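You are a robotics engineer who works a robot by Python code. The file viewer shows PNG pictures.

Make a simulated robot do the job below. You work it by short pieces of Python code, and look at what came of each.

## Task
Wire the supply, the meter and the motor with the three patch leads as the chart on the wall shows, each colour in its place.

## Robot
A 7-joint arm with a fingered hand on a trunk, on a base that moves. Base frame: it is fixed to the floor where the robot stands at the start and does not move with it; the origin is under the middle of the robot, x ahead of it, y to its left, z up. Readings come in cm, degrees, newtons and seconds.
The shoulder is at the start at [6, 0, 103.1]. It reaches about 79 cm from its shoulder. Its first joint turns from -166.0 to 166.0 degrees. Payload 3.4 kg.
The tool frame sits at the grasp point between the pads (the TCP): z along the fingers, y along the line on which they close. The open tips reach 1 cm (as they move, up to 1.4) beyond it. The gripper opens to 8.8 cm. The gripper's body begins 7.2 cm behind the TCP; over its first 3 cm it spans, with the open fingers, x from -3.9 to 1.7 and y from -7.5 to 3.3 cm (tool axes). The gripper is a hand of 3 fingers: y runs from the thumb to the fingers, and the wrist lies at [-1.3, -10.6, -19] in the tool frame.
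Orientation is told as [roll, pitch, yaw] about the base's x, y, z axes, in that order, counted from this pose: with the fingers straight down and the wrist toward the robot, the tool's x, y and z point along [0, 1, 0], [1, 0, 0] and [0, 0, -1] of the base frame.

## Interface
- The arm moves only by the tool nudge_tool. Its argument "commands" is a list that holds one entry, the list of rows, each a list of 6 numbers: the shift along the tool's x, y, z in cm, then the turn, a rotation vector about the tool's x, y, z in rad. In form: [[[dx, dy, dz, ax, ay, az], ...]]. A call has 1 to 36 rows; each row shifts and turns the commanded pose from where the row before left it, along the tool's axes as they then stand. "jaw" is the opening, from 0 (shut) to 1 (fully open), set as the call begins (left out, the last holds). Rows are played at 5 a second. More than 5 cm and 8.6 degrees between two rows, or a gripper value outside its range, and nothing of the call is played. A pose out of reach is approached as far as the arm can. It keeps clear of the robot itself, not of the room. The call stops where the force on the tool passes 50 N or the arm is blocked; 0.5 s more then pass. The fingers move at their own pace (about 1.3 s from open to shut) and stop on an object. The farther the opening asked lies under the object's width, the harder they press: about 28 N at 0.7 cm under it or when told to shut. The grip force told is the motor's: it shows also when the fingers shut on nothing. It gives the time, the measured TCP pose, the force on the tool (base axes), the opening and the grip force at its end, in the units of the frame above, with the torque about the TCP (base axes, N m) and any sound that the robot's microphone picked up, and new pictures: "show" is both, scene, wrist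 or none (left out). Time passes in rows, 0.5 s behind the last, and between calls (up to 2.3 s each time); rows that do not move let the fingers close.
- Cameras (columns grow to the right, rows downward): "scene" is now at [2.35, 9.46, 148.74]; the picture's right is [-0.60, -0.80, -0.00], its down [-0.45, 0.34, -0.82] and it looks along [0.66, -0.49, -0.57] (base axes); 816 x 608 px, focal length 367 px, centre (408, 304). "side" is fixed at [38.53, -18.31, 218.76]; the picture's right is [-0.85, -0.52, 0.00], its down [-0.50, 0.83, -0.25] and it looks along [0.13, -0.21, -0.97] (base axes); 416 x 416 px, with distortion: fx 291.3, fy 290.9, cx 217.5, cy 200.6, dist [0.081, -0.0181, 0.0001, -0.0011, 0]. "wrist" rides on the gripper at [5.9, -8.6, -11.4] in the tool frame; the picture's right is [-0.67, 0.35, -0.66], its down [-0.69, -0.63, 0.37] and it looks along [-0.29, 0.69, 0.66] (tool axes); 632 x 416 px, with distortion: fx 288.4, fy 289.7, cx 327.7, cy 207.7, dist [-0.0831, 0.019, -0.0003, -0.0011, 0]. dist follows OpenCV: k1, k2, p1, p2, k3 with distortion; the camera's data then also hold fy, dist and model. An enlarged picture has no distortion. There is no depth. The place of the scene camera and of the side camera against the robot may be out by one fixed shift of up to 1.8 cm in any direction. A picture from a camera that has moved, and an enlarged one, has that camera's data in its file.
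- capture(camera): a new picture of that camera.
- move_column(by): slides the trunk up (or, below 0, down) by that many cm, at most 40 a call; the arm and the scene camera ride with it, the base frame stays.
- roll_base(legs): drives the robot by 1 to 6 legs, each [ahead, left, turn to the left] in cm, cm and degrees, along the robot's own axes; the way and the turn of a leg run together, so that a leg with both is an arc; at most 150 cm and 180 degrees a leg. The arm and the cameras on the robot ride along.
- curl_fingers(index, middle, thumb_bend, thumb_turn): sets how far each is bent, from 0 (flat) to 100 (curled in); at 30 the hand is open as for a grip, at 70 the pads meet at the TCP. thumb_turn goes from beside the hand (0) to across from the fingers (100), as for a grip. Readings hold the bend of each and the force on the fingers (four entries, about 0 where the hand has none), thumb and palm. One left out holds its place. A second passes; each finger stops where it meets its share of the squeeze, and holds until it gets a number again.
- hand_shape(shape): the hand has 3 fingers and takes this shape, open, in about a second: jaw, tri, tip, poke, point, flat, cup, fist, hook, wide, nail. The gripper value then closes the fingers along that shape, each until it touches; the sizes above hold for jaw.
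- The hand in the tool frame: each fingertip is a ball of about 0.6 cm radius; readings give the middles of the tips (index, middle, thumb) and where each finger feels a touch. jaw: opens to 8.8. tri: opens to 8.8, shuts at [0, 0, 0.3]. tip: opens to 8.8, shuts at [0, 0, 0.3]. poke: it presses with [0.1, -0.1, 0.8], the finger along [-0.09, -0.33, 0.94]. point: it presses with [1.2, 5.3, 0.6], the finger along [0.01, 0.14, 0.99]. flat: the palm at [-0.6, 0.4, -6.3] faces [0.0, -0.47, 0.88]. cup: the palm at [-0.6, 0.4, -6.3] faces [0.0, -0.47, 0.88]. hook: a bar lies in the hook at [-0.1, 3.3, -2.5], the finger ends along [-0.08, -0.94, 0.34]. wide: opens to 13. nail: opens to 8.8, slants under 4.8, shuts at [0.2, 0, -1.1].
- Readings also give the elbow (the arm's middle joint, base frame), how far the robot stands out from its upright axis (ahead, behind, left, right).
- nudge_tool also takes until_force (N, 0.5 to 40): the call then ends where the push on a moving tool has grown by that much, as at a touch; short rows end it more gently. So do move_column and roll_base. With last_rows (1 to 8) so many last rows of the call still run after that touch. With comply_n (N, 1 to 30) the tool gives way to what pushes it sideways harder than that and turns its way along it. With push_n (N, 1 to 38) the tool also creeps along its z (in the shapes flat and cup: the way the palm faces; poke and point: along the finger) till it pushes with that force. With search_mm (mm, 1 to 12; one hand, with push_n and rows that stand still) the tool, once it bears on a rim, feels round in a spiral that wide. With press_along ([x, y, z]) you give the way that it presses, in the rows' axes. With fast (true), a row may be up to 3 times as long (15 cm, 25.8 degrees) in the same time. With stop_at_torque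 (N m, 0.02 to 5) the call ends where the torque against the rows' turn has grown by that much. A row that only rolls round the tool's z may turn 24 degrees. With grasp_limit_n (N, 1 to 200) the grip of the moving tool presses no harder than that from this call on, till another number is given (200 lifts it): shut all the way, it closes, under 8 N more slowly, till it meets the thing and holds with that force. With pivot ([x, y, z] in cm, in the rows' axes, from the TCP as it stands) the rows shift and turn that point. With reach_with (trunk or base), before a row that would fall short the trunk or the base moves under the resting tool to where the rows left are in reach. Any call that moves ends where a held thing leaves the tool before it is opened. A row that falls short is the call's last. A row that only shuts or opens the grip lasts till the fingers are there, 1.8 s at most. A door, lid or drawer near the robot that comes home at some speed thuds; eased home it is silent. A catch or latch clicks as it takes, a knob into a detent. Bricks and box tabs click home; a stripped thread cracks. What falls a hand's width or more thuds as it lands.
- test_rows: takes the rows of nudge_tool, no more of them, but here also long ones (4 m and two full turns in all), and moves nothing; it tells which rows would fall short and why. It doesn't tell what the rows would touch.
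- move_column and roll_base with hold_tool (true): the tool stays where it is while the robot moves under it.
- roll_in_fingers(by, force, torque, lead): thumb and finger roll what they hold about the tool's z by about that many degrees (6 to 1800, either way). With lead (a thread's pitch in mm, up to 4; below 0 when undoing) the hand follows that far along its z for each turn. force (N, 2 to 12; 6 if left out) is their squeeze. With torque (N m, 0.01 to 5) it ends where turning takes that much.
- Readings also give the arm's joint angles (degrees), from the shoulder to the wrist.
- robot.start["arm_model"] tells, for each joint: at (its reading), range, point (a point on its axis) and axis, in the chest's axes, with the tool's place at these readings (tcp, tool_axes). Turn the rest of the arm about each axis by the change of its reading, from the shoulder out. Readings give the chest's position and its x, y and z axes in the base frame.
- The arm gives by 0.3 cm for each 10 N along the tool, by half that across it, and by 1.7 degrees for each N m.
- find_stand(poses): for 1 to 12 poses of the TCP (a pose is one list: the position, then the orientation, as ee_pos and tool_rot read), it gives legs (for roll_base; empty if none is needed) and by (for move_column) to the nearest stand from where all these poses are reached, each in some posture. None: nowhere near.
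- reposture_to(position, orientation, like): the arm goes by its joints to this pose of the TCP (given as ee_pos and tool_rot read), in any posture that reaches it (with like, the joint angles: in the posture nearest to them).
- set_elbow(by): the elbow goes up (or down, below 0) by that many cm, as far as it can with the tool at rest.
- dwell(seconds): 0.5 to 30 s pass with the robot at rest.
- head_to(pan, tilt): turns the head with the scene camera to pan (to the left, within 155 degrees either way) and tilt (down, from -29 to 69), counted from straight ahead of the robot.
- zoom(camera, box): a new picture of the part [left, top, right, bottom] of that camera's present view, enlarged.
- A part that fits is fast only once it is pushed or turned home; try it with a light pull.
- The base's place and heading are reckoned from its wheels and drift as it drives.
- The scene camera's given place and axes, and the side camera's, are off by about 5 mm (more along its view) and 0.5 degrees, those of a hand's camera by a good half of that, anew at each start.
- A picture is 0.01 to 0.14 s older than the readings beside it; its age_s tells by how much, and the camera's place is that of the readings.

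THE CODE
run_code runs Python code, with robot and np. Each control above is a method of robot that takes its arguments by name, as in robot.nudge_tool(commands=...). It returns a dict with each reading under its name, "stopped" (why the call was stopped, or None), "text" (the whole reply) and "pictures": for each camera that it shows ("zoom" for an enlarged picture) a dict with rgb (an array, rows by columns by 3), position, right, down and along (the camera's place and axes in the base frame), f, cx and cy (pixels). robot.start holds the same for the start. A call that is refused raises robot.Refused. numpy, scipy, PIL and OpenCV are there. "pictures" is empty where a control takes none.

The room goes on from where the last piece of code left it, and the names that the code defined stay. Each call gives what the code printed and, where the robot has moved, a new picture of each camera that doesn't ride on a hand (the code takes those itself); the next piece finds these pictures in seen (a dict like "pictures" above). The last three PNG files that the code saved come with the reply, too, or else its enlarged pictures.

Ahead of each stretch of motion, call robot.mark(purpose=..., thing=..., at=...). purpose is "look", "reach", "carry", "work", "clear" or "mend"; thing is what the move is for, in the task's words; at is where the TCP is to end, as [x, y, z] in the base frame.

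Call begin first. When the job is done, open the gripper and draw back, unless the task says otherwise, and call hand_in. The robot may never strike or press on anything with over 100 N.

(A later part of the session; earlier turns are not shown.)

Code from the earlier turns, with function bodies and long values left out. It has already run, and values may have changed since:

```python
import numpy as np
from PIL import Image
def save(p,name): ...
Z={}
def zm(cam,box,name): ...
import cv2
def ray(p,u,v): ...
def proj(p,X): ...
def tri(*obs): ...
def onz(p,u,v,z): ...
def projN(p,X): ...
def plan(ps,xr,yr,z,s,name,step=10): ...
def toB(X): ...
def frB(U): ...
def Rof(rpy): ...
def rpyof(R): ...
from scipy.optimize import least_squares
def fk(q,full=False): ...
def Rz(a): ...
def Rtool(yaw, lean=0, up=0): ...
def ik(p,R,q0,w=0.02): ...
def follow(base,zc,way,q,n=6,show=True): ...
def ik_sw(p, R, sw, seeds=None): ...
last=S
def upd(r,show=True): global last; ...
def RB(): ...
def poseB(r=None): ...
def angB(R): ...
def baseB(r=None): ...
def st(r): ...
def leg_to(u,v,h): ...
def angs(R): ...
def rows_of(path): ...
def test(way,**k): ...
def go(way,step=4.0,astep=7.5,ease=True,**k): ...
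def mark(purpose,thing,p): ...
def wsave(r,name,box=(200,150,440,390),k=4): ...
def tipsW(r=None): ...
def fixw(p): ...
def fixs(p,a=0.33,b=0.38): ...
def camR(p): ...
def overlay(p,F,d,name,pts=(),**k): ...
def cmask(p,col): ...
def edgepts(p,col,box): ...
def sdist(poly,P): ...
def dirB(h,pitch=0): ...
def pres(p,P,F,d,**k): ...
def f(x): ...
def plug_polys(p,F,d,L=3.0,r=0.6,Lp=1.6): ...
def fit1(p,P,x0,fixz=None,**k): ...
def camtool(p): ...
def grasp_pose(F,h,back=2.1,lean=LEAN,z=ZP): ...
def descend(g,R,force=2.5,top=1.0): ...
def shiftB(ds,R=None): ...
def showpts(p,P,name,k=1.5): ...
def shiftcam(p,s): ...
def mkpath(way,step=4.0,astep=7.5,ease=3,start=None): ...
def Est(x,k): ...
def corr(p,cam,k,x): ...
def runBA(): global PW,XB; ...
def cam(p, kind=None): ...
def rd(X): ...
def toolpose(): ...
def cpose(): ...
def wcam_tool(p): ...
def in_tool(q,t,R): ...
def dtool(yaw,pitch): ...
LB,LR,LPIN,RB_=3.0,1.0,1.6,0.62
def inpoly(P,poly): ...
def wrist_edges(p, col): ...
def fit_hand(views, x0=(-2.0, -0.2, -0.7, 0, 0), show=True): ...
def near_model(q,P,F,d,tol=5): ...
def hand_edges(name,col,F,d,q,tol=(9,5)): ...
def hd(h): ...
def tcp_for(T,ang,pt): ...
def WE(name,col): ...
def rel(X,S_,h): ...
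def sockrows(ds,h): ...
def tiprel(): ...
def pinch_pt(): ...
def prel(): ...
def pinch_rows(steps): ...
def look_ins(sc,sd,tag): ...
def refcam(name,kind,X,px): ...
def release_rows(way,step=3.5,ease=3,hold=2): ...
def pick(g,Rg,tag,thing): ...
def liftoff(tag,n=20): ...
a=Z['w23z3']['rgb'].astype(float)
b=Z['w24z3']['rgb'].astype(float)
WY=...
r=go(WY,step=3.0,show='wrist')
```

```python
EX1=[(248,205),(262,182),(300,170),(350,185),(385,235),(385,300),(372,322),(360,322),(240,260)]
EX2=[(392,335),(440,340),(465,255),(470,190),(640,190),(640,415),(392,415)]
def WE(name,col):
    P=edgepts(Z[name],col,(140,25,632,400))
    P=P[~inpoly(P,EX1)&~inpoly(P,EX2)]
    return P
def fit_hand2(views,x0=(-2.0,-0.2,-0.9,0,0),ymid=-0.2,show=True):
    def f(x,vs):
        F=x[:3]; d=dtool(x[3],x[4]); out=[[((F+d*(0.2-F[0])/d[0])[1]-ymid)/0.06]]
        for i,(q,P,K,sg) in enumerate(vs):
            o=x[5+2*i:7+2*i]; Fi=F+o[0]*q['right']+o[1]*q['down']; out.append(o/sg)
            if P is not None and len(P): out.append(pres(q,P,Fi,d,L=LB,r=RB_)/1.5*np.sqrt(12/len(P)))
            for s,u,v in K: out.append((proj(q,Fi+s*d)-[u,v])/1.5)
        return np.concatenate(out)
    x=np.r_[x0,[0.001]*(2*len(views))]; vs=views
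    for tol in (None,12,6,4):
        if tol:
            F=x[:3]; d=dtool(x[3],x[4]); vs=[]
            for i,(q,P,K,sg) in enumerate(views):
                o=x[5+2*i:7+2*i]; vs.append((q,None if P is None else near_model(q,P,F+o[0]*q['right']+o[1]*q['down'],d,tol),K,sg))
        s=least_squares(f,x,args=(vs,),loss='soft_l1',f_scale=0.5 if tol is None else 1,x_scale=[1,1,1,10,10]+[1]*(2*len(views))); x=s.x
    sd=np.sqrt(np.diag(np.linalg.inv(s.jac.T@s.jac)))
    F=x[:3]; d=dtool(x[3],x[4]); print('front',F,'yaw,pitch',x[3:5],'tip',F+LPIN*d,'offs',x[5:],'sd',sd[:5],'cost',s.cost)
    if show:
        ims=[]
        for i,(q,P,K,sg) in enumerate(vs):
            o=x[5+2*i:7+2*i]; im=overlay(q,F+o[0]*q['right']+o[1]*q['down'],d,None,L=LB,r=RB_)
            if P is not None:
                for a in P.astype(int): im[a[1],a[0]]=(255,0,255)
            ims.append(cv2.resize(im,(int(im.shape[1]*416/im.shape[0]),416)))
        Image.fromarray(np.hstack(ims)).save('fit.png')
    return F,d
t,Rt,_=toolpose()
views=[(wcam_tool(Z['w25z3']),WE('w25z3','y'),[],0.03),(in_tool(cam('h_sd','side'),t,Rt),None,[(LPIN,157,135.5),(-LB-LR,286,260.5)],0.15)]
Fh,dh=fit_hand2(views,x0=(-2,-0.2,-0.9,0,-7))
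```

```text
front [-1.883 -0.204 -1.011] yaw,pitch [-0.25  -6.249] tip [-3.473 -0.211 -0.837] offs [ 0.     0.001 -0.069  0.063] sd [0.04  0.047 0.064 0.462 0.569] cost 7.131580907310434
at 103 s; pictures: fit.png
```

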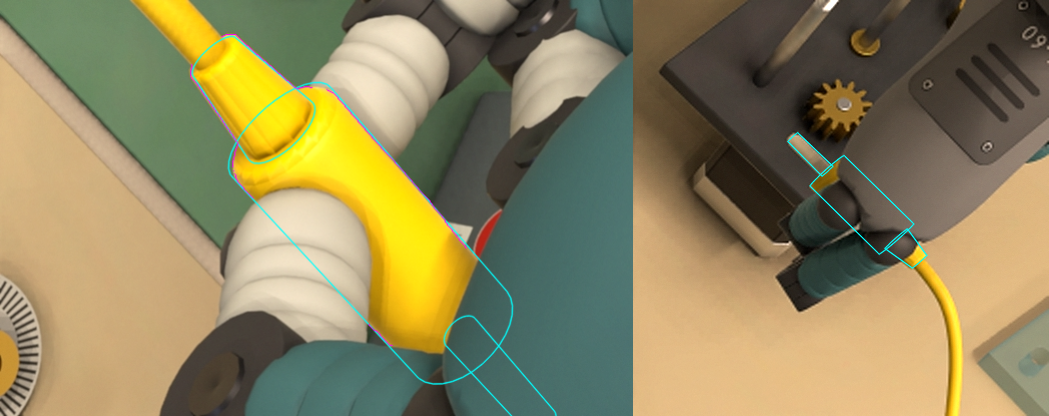

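```python
def level_angles(h,up):
    f=lambda a: (Rtool(a[0],a[1],up)@dh-hd(h))
    s=least_squares(f,[h+90,0]); return (s.x[0],s.x[1],up)
SOCK=rd(PW['metCOM']); a,b=rd(PW['metA']),rd(PW['metV']); HS=np.degrees(np.arctan2(*(a-b)[1::-1]))-90; print(SOCK,HS)
A=level_angles(HS,-18); tipT=Fh+LPIN*dh; g=tcp_for(SOCK-1.0*hd(HS),A,tipT); print(A,g)
W=[((62.5,-96.3,97.5),(96,6.5,-17)),(g-0.9*hd(HS)+[0,0,1.2],A),(g,A)]
r=go(W,step=2.0,show='wrist'); wsave(r,'w26')
zm('wrist',[285,222,365,302],'w26z3'); zm('scene',[520,320,620,395],'h_sc'); zm('side',[315,100,345,130],'h_sd')
showpts(Z['h_sd'],np.zeros((0,2)),'a.png',2); save(Z['h_sc'],'b.png'); save(Z['w26'],'c.png')
```

```text
[ 70.131 -94.443  89.866] 8.750445482755651
(np.float64(99.01156304817084), np.float64(6.168597615264886), -18) [ 65.848 -95.292  88.655]
t 106.3 stop None | B [ 65.833 -95.384  88.67 ] xaxis [-0.976 -0.189 -0.109] zaxis [ 0.162 -0.29  -0.943] | F(B) [-0.035  0.094  0.3  ] gap 0.59 gf 19.3
   q [8.8, 62.6, -33.7, 60.6, 49.4, 77.3, -148.3] elb [ 42.067 -81.668 120.47 ] chest [ 12.238 -76.058 111.05 ] 0.0028849689324204064
   rows 12 target [ 65.848 -95.292  88.655] ang [ 98.901   6.6   -18.3  ]
at 106 s; pictures: scene, side, a.png, b.png, c.png
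```

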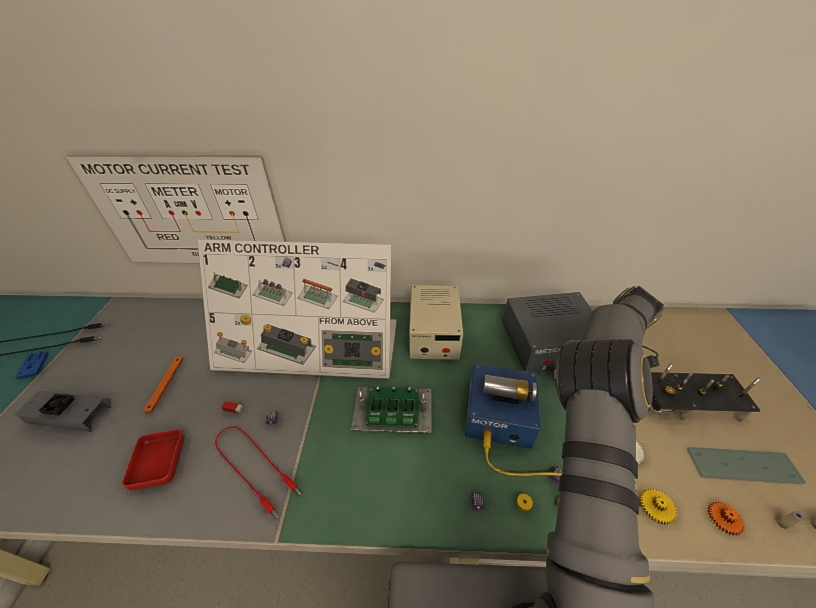

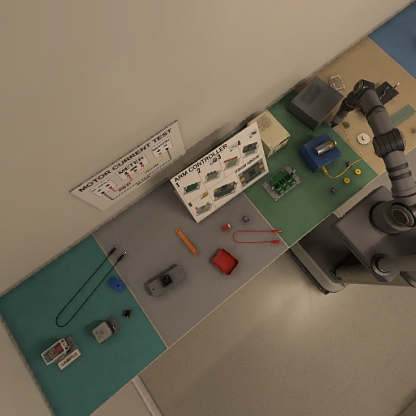

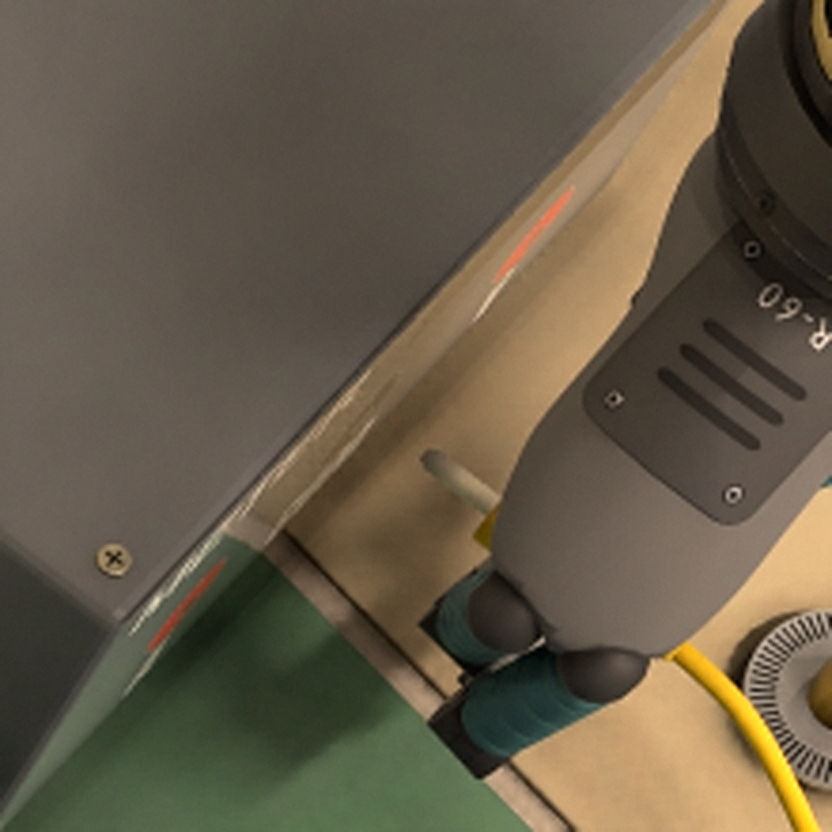

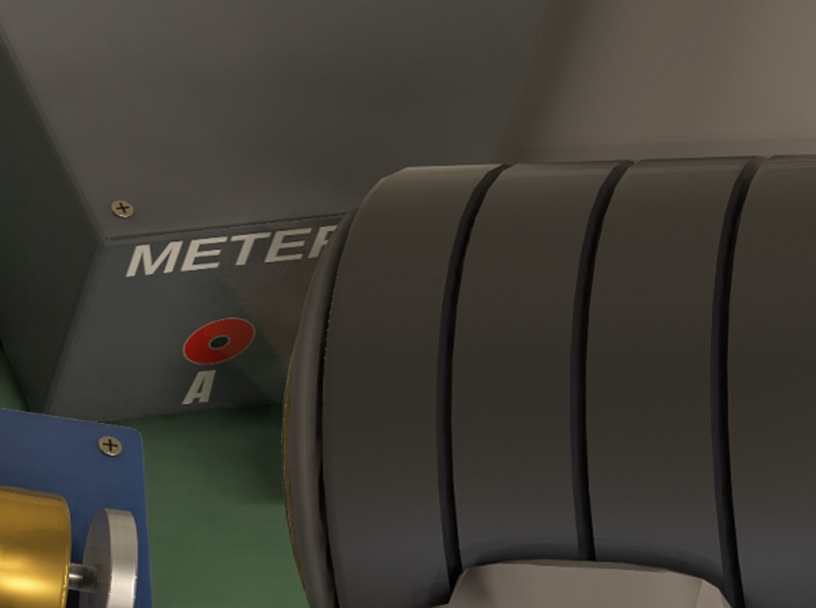

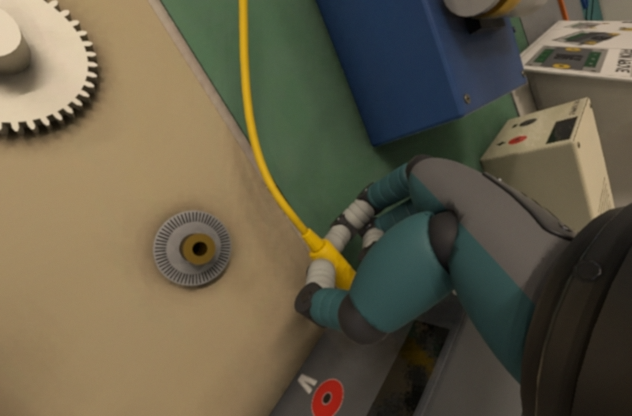

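```python
zm('wrist',[280,346,386,416],'w26v')
t,Rt,_=toolpose()
cd=cam('h_sd','side')
for k in ('metA','metV','metCOM','metFL'): print(k,proj(cd,frB(rd(PW[k]))))
print('obs A (93.5,304) V (267.5,117.5) screw (56.8,279.3); tip obs (211,228) pred',proj(cd,t+Rt@(Fh+LPIN*dh)))
qv=wcam_tool(Z['w26v']); Vt=Rt.T@(frB(rd(PW['metV']))-t); print('V pred',proj(qv,Vt))
views=[(wcam_tool(Z['w26z3']),WE('w26z3','y'),[],0.03),(in_tool(cd,t,Rt),None,[(LPIN,211,228)],0.15)]
Fh,dh=fit_hand2(views,x0=(-2,-0.2,-0.9,0,-7)); print('tip rel',tiprel())
overlay(qv,None,None,'a.png',pts=[Vt])
zm('side',[325,145,375,195],'a_sd'); showpts(Z['a_sd'],np.zeros((0,2)),'b.png',2)
```

```text
metA [ 95.143 304.887]
metV [268.814 119.159]
metCOM [182.493 211.462]
metFL [ 56.325 280.965]
obs A (93.5,304) V (267.5,117.5) screw (56.8,279.3); tip obs (211,228) pred [210.334 227.229]
V pred [304.68  303.022]
front [-1.91  -0.295 -1.082] yaw,pitch [-3.178 -3.844] tip [-3.504 -0.383 -0.975] offs [ 0.002  0.    -0.096  0.199] sd [0.043 0.065 0.079 1.641 1.898] cost 5.780019332150428
tip rel [-1.084 -0.256  0.234]
at 106 s; pictures: a.png, a_sd.png, b.png
```

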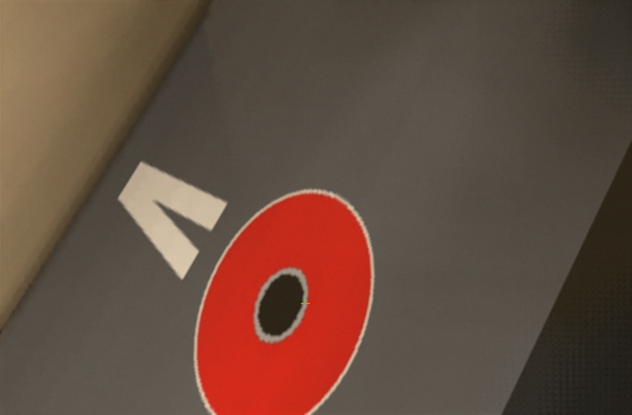

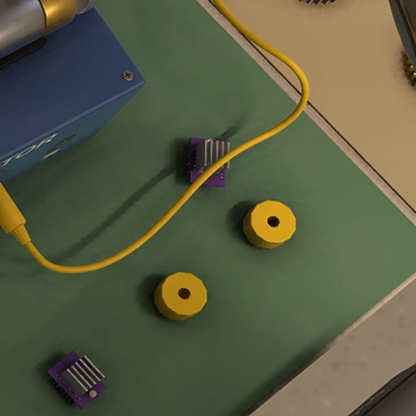

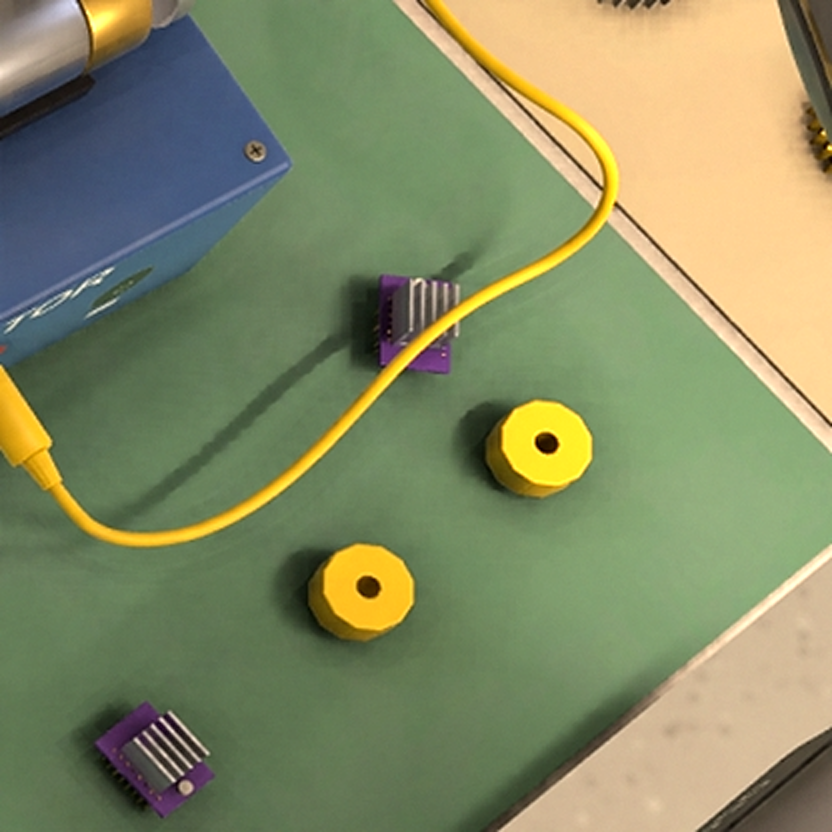

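```python
Fh,dh=np.array([-1.883,-0.204,-1.011]),dtool(-0.25,-6.25)
print('wrist change',np.abs(Z['w26z3']['rgb'][30:200,180:330].astype(float)-Z['w25z3']['rgb'][30:200,180:330]).mean(), np.median(np.abs(pres(wcam_tool(Z['w26z3']),near_model(wcam_tool(Z['w26z3']),WE('w26z3','y'),Fh,dh,8),Fh,dh,L=LB,r=RB_))))
tipW=t+Rt@(Fh+LPIN*dh)
def solve_delta(wobs,sobs,tip_obs,cd,scobs=None):
    # delta: shift of the device against the tool, in the socket frame
    def f(x):
        dl=frB(Rz(HS)@x[:3]); out=[x[:3]/0.2]
        for q,X,px,sg in wobs: out.append((proj(q,Rt.T@(X+dl-t))-px)/sg)
        off=np.mean([proj(cd,X+dl)-px for X,px in sobs],0); out.append((proj(cd,tipW)-off-tip_obs)/2.0)
        return np.concatenate(out)
    s=least_squares(f,np.zeros(3)+1e-3); print('delta',s.x,'sd',np.sqrt(np.diag(np.linalg.inv(s.jac.T@s.jac))),'res',s.fun); return s.x
dl=solve_delta([(qv,frB(rd(PW['metV'])),(280.5,305),10)],[(frB(rd(PW['metA'])),(93.5,304)),(frB(rd(PW['metV'])),(267.5,117.5))],(211,228),cd)
print('tip rel',tiprel(),'corrected',tiprel()-dl)
qw=cam('w26','wrist')
zm('wrist',[440,70,546,150],'w26m'); overlay(cam('w26m','wrist'),None,None,'a.png',pts=[frB(rd(PW[k])) for k in ('sup+','sup-','supFL','supFR')]+[frB(toB(onz(cam('met_sc5','scene'),194,527,94.06)))])
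```

```text
wrist change 15.793816993464052 1.1675264337645417
delta [ 0.071 -0.121 -0.191] sd [0.063 0.064 0.096] res [ 0.355 -0.607 -0.955  0.854  0.534 -0.355 -0.729]
tip rel [-1.099 -0.137  0.046] corrected [-1.17  -0.015  0.237]
at 106 s; pictures: w26m.png, a.png
```

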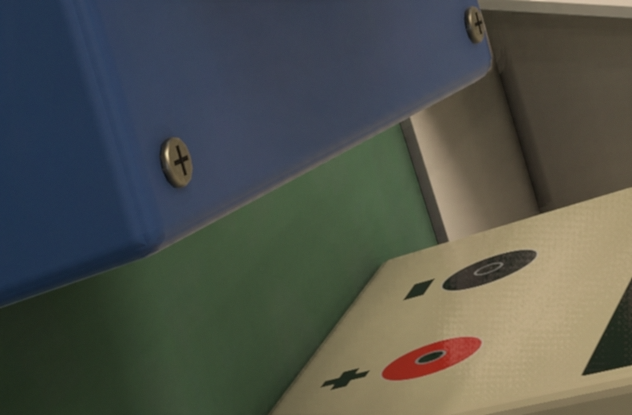

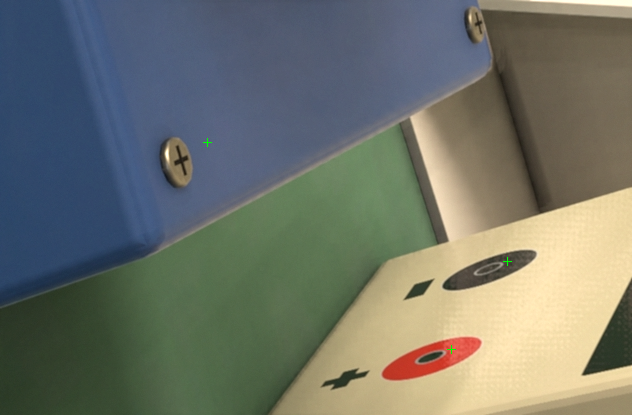

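```python
SOCK=SOCK+Rz(HS)@dl*0.85
mark('work','yellow lead, second plug into meter COM',cpose()[0]+2.7*hd(HS))
e=tiprel(); print(e)
r=upd(robot.nudge_tool(commands=[sockrows([(0.4,-e[1],-e[2]),(0.35,0,0)]+[(0.15,0,0)]*9,HS)],until_force=4))
print('tip rel',tiprel())
look_ins([520,320,620,395],[315,100,345,130],'w27z3')
```

```text
[-1.159 -0.034  0.209]
t 108.5 stop stopped in row 8: the force on the tool changed by as much as was asked; the commanded pose now lies on the row's line, as far along as the tool got | B [ 67.052 -95.136  88.54 ] xaxis [-0.976 -0.19  -0.111] zaxis [ 0.164 -0.29  -0.943] | F(B) [-1.921 -0.284 -0.1  ] gap 0.56 gf 19.5
   q [9.7, 65.2, -33.0, 55.4, 49.4, 78.3, -145.9] elb [ 42.66  -82.291 119.49 ] chest [ 12.216 -76.056 111.05 ] 0.0028849689324204064
tip rel [0.189 0.053 0.07 ]
pinch rel [-3.406  0.048  0.046] F [-1.942  0.011 -0.1  ] [0.0, -0.04, -0.01] [18.9, 0.0, 0.1, 0.0, 18.1, 0.0] [[0.25, 0.36, -1.04], None, [0.24, -0.81, -1.05]] [[0.3, 0.7, -1.11], [-0.73, -0.04, -4.86], [0.23, -1.18, -1.12]]
at 108 s; pictures: scene, side, a.png, b.png, c.png
```

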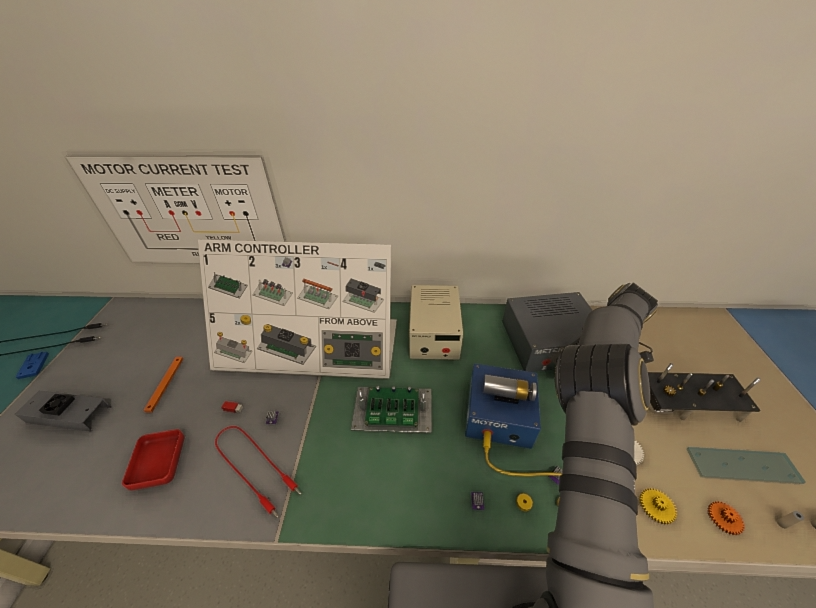

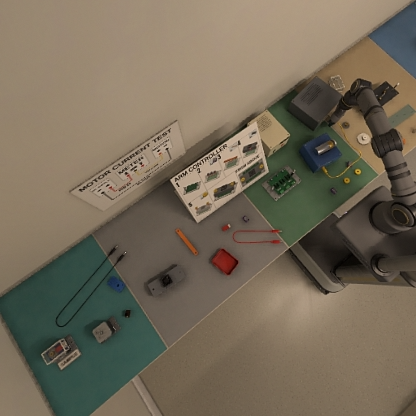

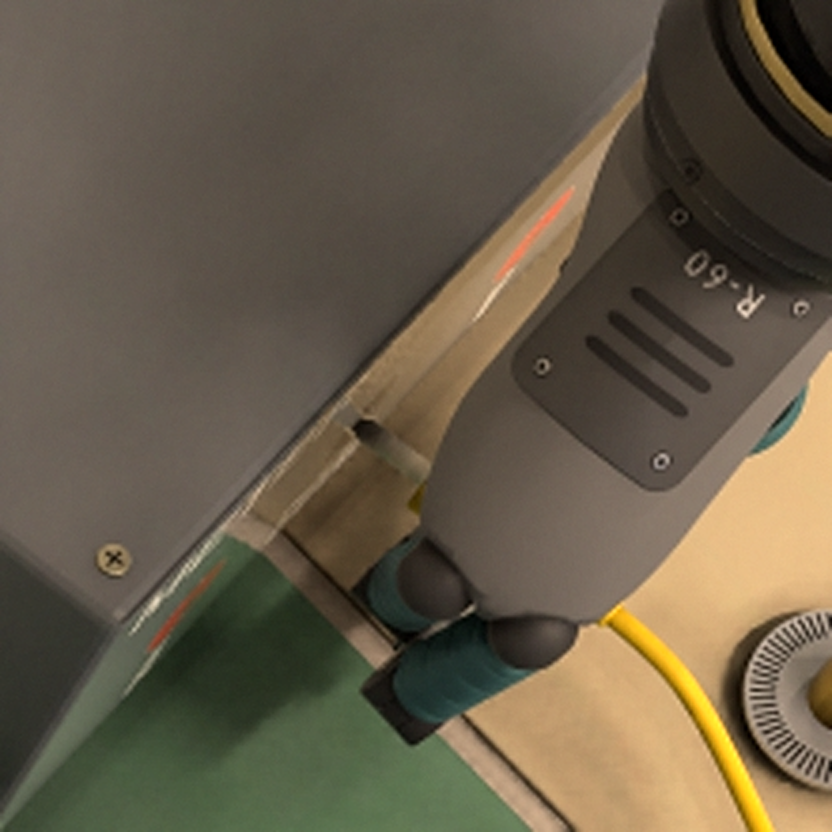

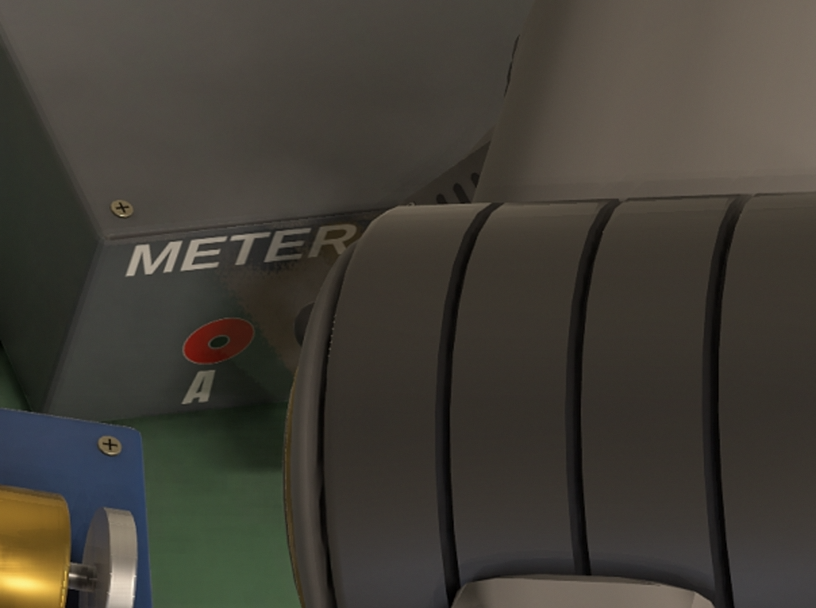

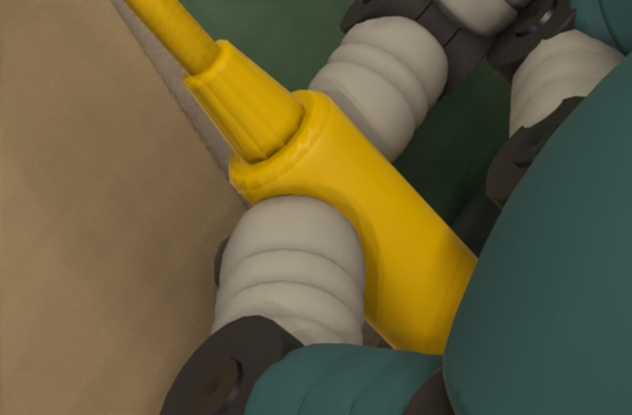

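```python
zm('wrist',[250,346,356,416],'w27v')
t,Rt,_=toolpose(); qv=wcam_tool(Z['w27v']); Vt=Rt.T@(frB(rd(PW['metV']))-t); print('V pred',proj(qv,Vt))
overlay(qv,None,None,'a.png',pts=[Vt])
cd=cam('h_sd','side')
im=cv2.resize(np.clip(Z['h_sd']['rgb'][175:265,140:230]*2.0,0,255).astype(np.uint8),None,fx=9,fy=9,interpolation=cv2.INTER_CUBIC)
off=np.array([-1.48,-1.27]); th=np.linspace(0,2*np.pi,60); lf=frB(hd(HS+90)); C=frB(rd(PW['metCOM']))
for rr in (1.0,0.25):
    u,v=projN(cd,C+rr*(np.cos(th)[:,None]*lf+np.sin(th)[:,None]*np.array([0,0,1.])))
    cv2.polylines(im,[np.stack([(u+off[0]-140+0.5)*9,(v+off[1]-175+0.5)*9],1).astype(np.int32)],True,(0,255,255),1)
a=(np.array([proj(cd,C),proj(cd,C-1.5*frB(hd(HS)))])+off-[140,175]+0.5)*9; cv2.line(im,tuple(a[0].astype(int)),tuple(a[1].astype(int)),(0,255,255),1)
Image.fromarray(im).save('b.png')
```

```text
V pred [385.145 242.821]
at 108 s; pictures: w27v.png, a.png, b.png
```

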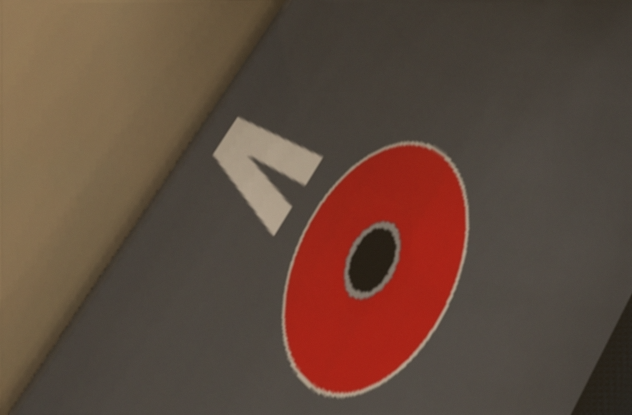

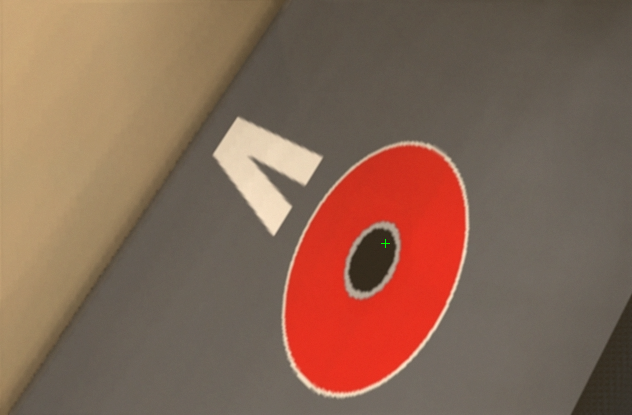

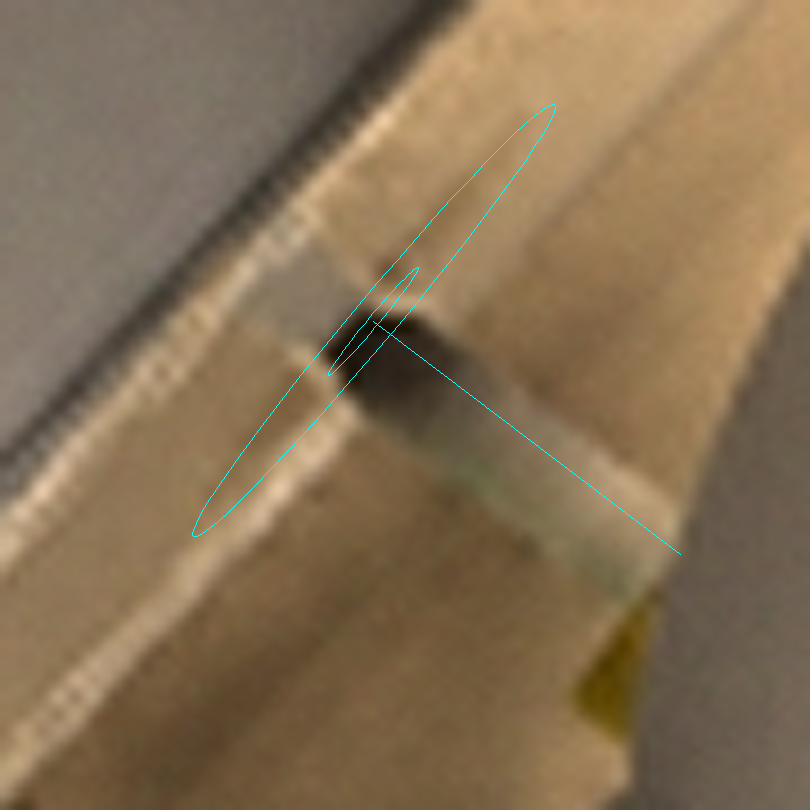

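```python
n_t=Rt.T@frB(hd(HS)); l_t=Rt.T@frB(hd(HS+90)); u_t=Rt.T@np.array([0,0,1.])
tip_t=Fh+LPIN*dh
o,d=ray(qv,372.5,260)
for dep in (0,0.05,0.1,0.15):
    V=o+d*((tip_t-dep*n_t-o)@n_t)/(d@n_t); C=V+5.0*l_t; e=tip_t-C
    print(dep,'tip rel hole (left,up)',e@l_t,e@u_t,' side measure',e@l_t-0.71*(e@u_t))
# the same with the plug's present attitude
views=[(wcam_tool(Z['w27z3']),WE('w27z3','y'),[],0.03),(in_tool(cd,t,Rt),None,[(LPIN,178.2,212.2),(0,212,238.5)],0.15)]
F2,d2=fit_hand2(views,x0=(-1.9,-0.2,-1,0,-6))
```

```text
0 tip rel hole (left,up) 0.08355185839545308 0.19699159848187242  side measure -0.05631217652667632
0.05 tip rel hole (left,up) 0.08291948552419251 0.1415853416267632  side measure -0.01760610703080935
0.1 tip rel hole (left,up) 0.08228711265293194 0.08617908477165397  side measure 0.021099962465057624
0.15 tip rel hole (left,up) 0.08165473978167247 0.030772827916548083  side measure 0.05980603196092333
front [-1.897 -0.264 -1.134] yaw,pitch [-1.675 -1.983] tip [-3.496 -0.311 -1.079] offs [-0.     0.004 -0.074  0.227] sd [0.041 0.061 0.077 1.418 1.707] cost 6.96128390026613
at 108 s; pictures: fit.png
```

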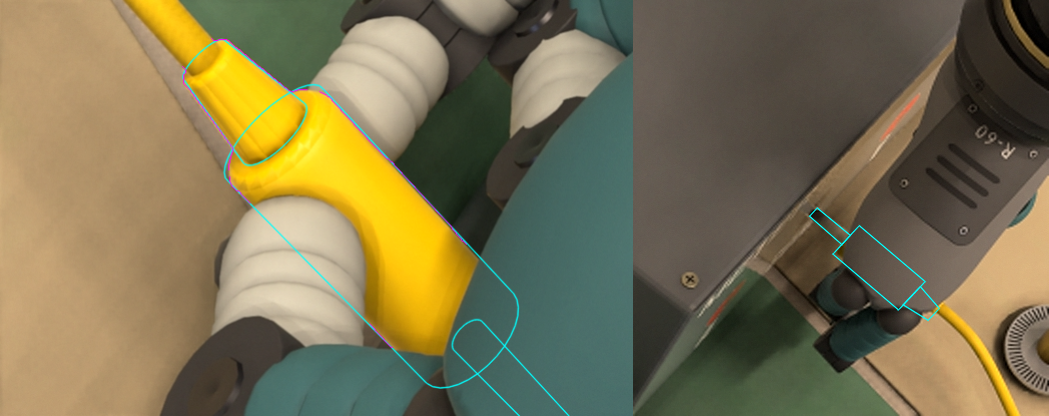

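```python
r=upd(robot.nudge_tool(commands=[sockrows([(-0.2,-0.04,-0.02),(0,-0.12,-0.04)]+[(0.13,0,0)]*9,HS)],until_force=5))
print('tip rel',tiprel())
look_ins([520,320,620,395],[315,100,345,130],'w28z3')
```

```text
t 111.1 stop None | B [ 67.909 -95.032  88.54 ] xaxis [-0.976 -0.189 -0.109] zaxis [ 0.162 -0.29  -0.943] | F(B) [-2.06   0.091 -0.2  ] gap 0.59 gf 20.2
   q [10.9, 67.7, -32.5, 50.1, 49.3, 79.9, -143.6] elb [ 42.719 -82.535 118.41 ] chest [ 12.203 -76.05  111.05 ] 0.0028849689324204064
tip rel [1.095 0.048 0.072]
pinch rel [-2.5    0.044  0.05 ] F [-2.022  0.403 -0.2  ] [-0.02, -0.02, 0.01] [19.4, 0.1, 0.1, 0.0, 18.5, 0.1] [[0.25, 0.37, -1.11], None, [0.3, -0.87, -1.09]] [[0.34, 0.59, -1.1], [-0.73, -0.04, -4.86], [0.23, -1.18, -1.12]]
at 111 s; pictures: scene, side, a.png, b.png, c.png
```

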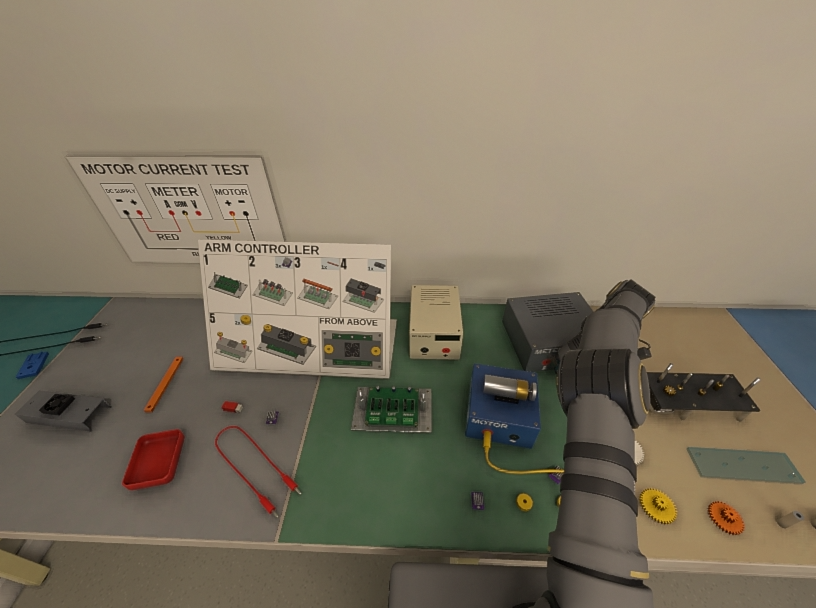

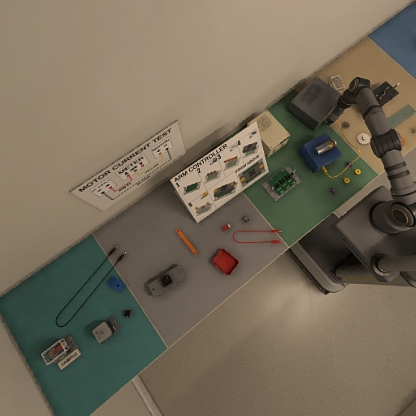

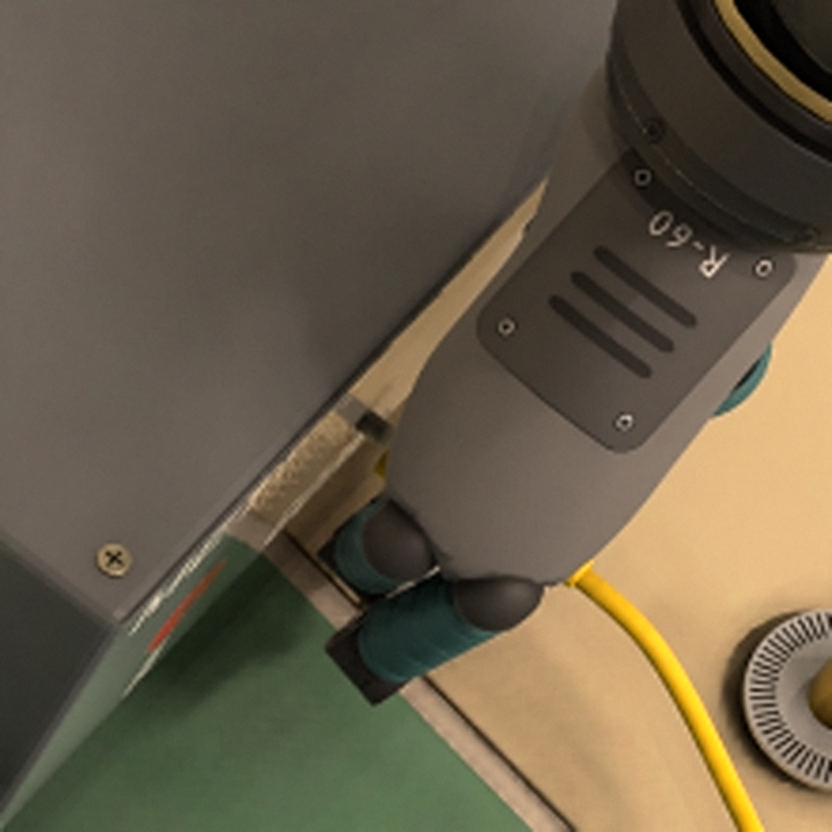

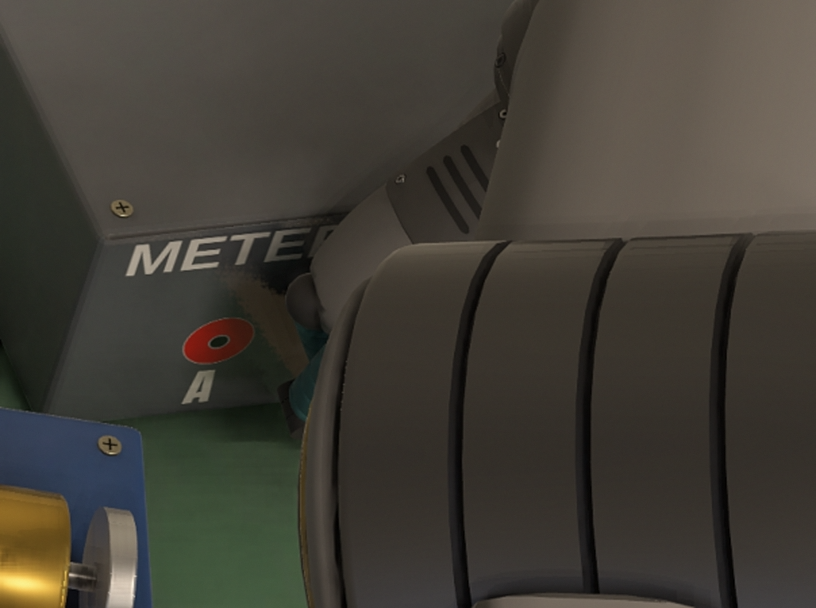

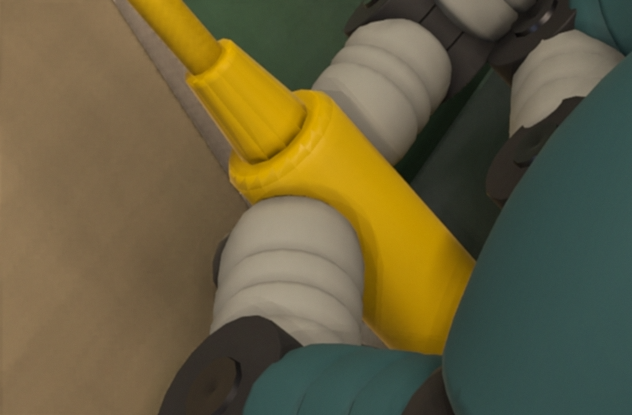

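```python
r=upd(robot.nudge_tool(commands=[sockrows([(0.2,0,0)]*3+[(0.12,0,0)]*9,HS)],until_force=13))
print('tip rel',tiprel())
look_ins([520,320,620,395],[315,100,345,130],'w29z3')
```

```text
t 113.7 stop stopped in row 11: the force on the tool changed by as much as was asked; the commanded pose now lies on the row's line, as far along as the tool got | B [ 68.512 -95.076  88.5  ] xaxis [-0.976 -0.19  -0.111] zaxis [ 0.164 -0.29  -0.943] | F(B) [-5.97  -0.289  1.3  ] gap 0.54 gf 19.7
   q [11.9, 69.9, -32.0, 45.5, 49.1, 81.0, -141.7] elb [ 42.514 -83.134 117.39 ] chest [ 12.153 -76.058 111.05 ] 0.008258947888961643
tip rel [ 1.656 -0.077  0.016]
pinch rel [-1.939 -0.082 -0.008] F [-5.945  0.622  1.3  ] [0.0, -0.06, -0.03] [21.3, 0.0, 0.1, 0.0, 19.5, 0.0] [[0.29, 0.37, -1.1], None, [0.29, -0.85, -1.06]] [[0.35, 0.74, -1.04], [-0.73, -0.04, -4.86], [0.23, -1.18, -1.12]]
at 114 s; pictures: scene, side, a.png, b.png, c.png
```

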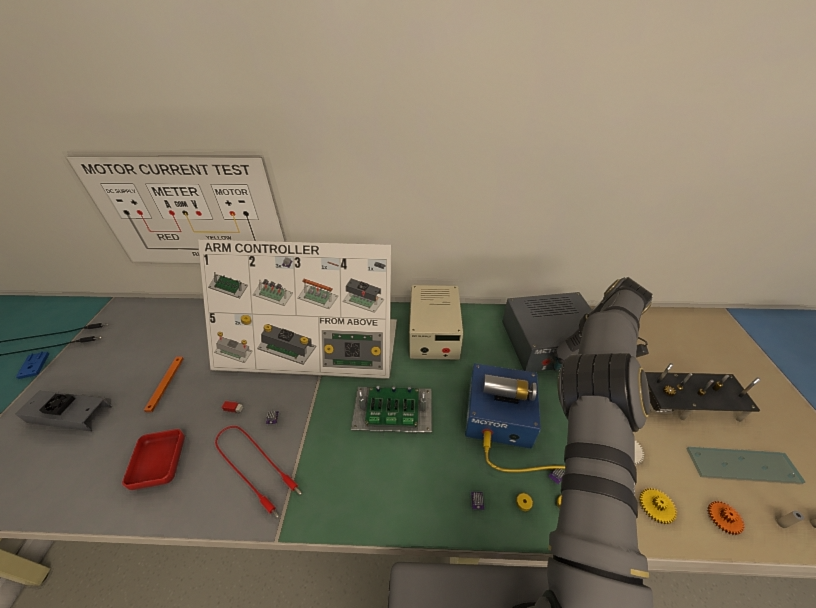

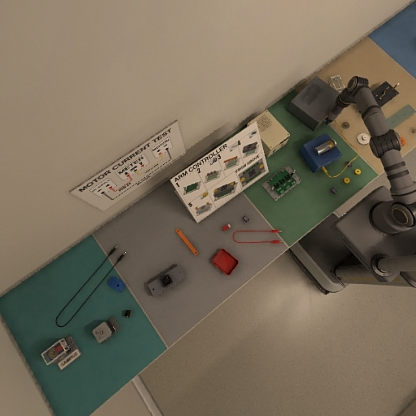

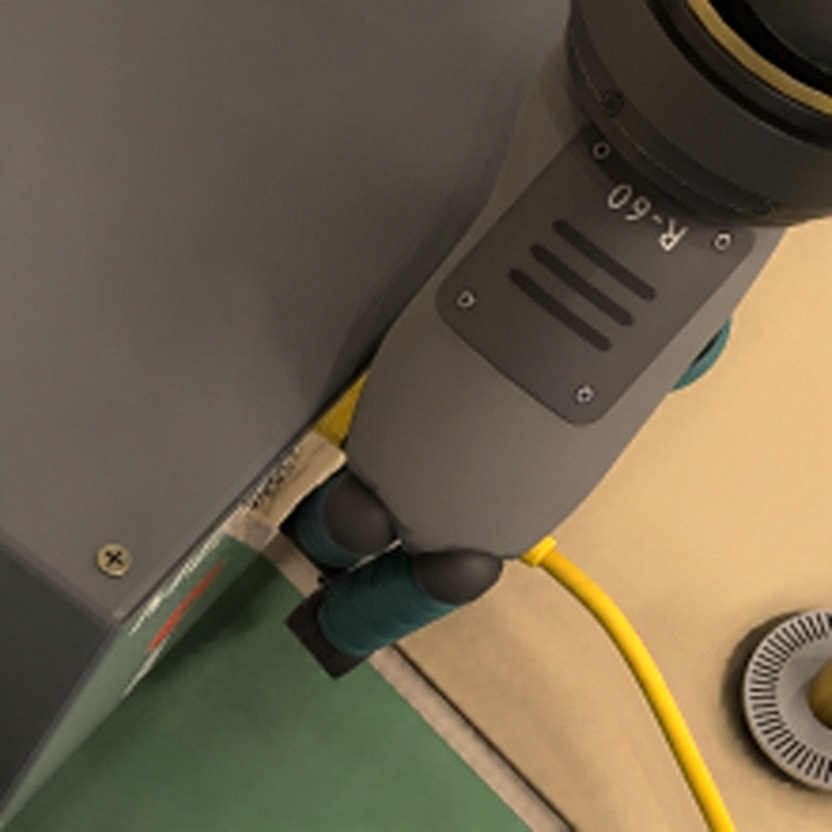

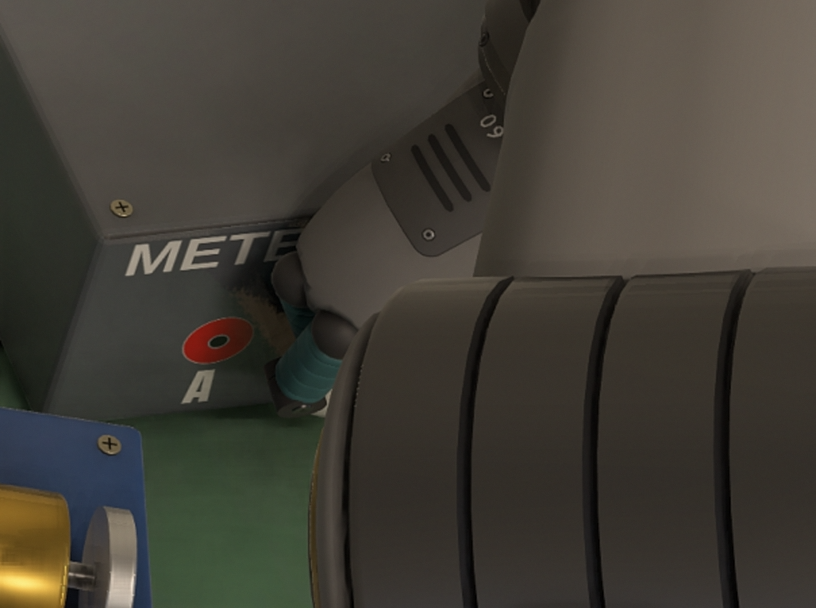

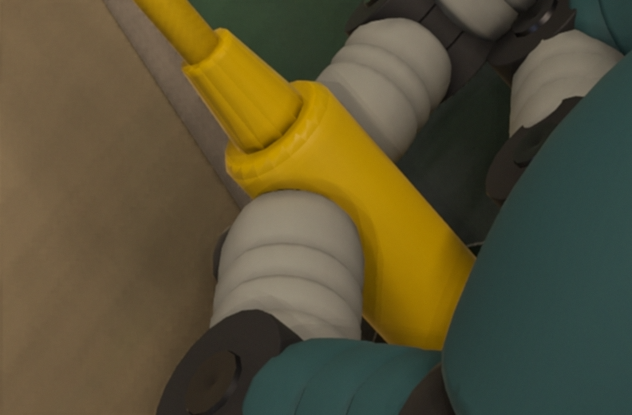

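```python
def tug(target=2.5):
    F=(Rz(-HS)@toB(last['force']))[0]; d=(target-F)/19.0
    r=upd(robot.nudge_tool(commands=[sockrows([(-d/2,0,0)]*2+[(0,0,0)]*2,HS)]),False); print('pull',Rz(-HS)@toB(r['mean force']),'pinch',prel())
tug()
zm('side',[315,100,345,130],'h_sd'); showpts(Z['h_sd'],np.zeros((0,2)),'a.png',2)
zm('scene',[235,455,325,522],'red_sc6'); q=cam('red_sc6','scene')
zm('scene',[455,355,555,430],'mot_sc6')
```

```text
pull [-0.069 -0.412  0.23 ] pinch [-2.021 -0.019  0.063]
at 115 s; pictures: scene, side, a.png, red_sc6.png, mot_sc6.png
```

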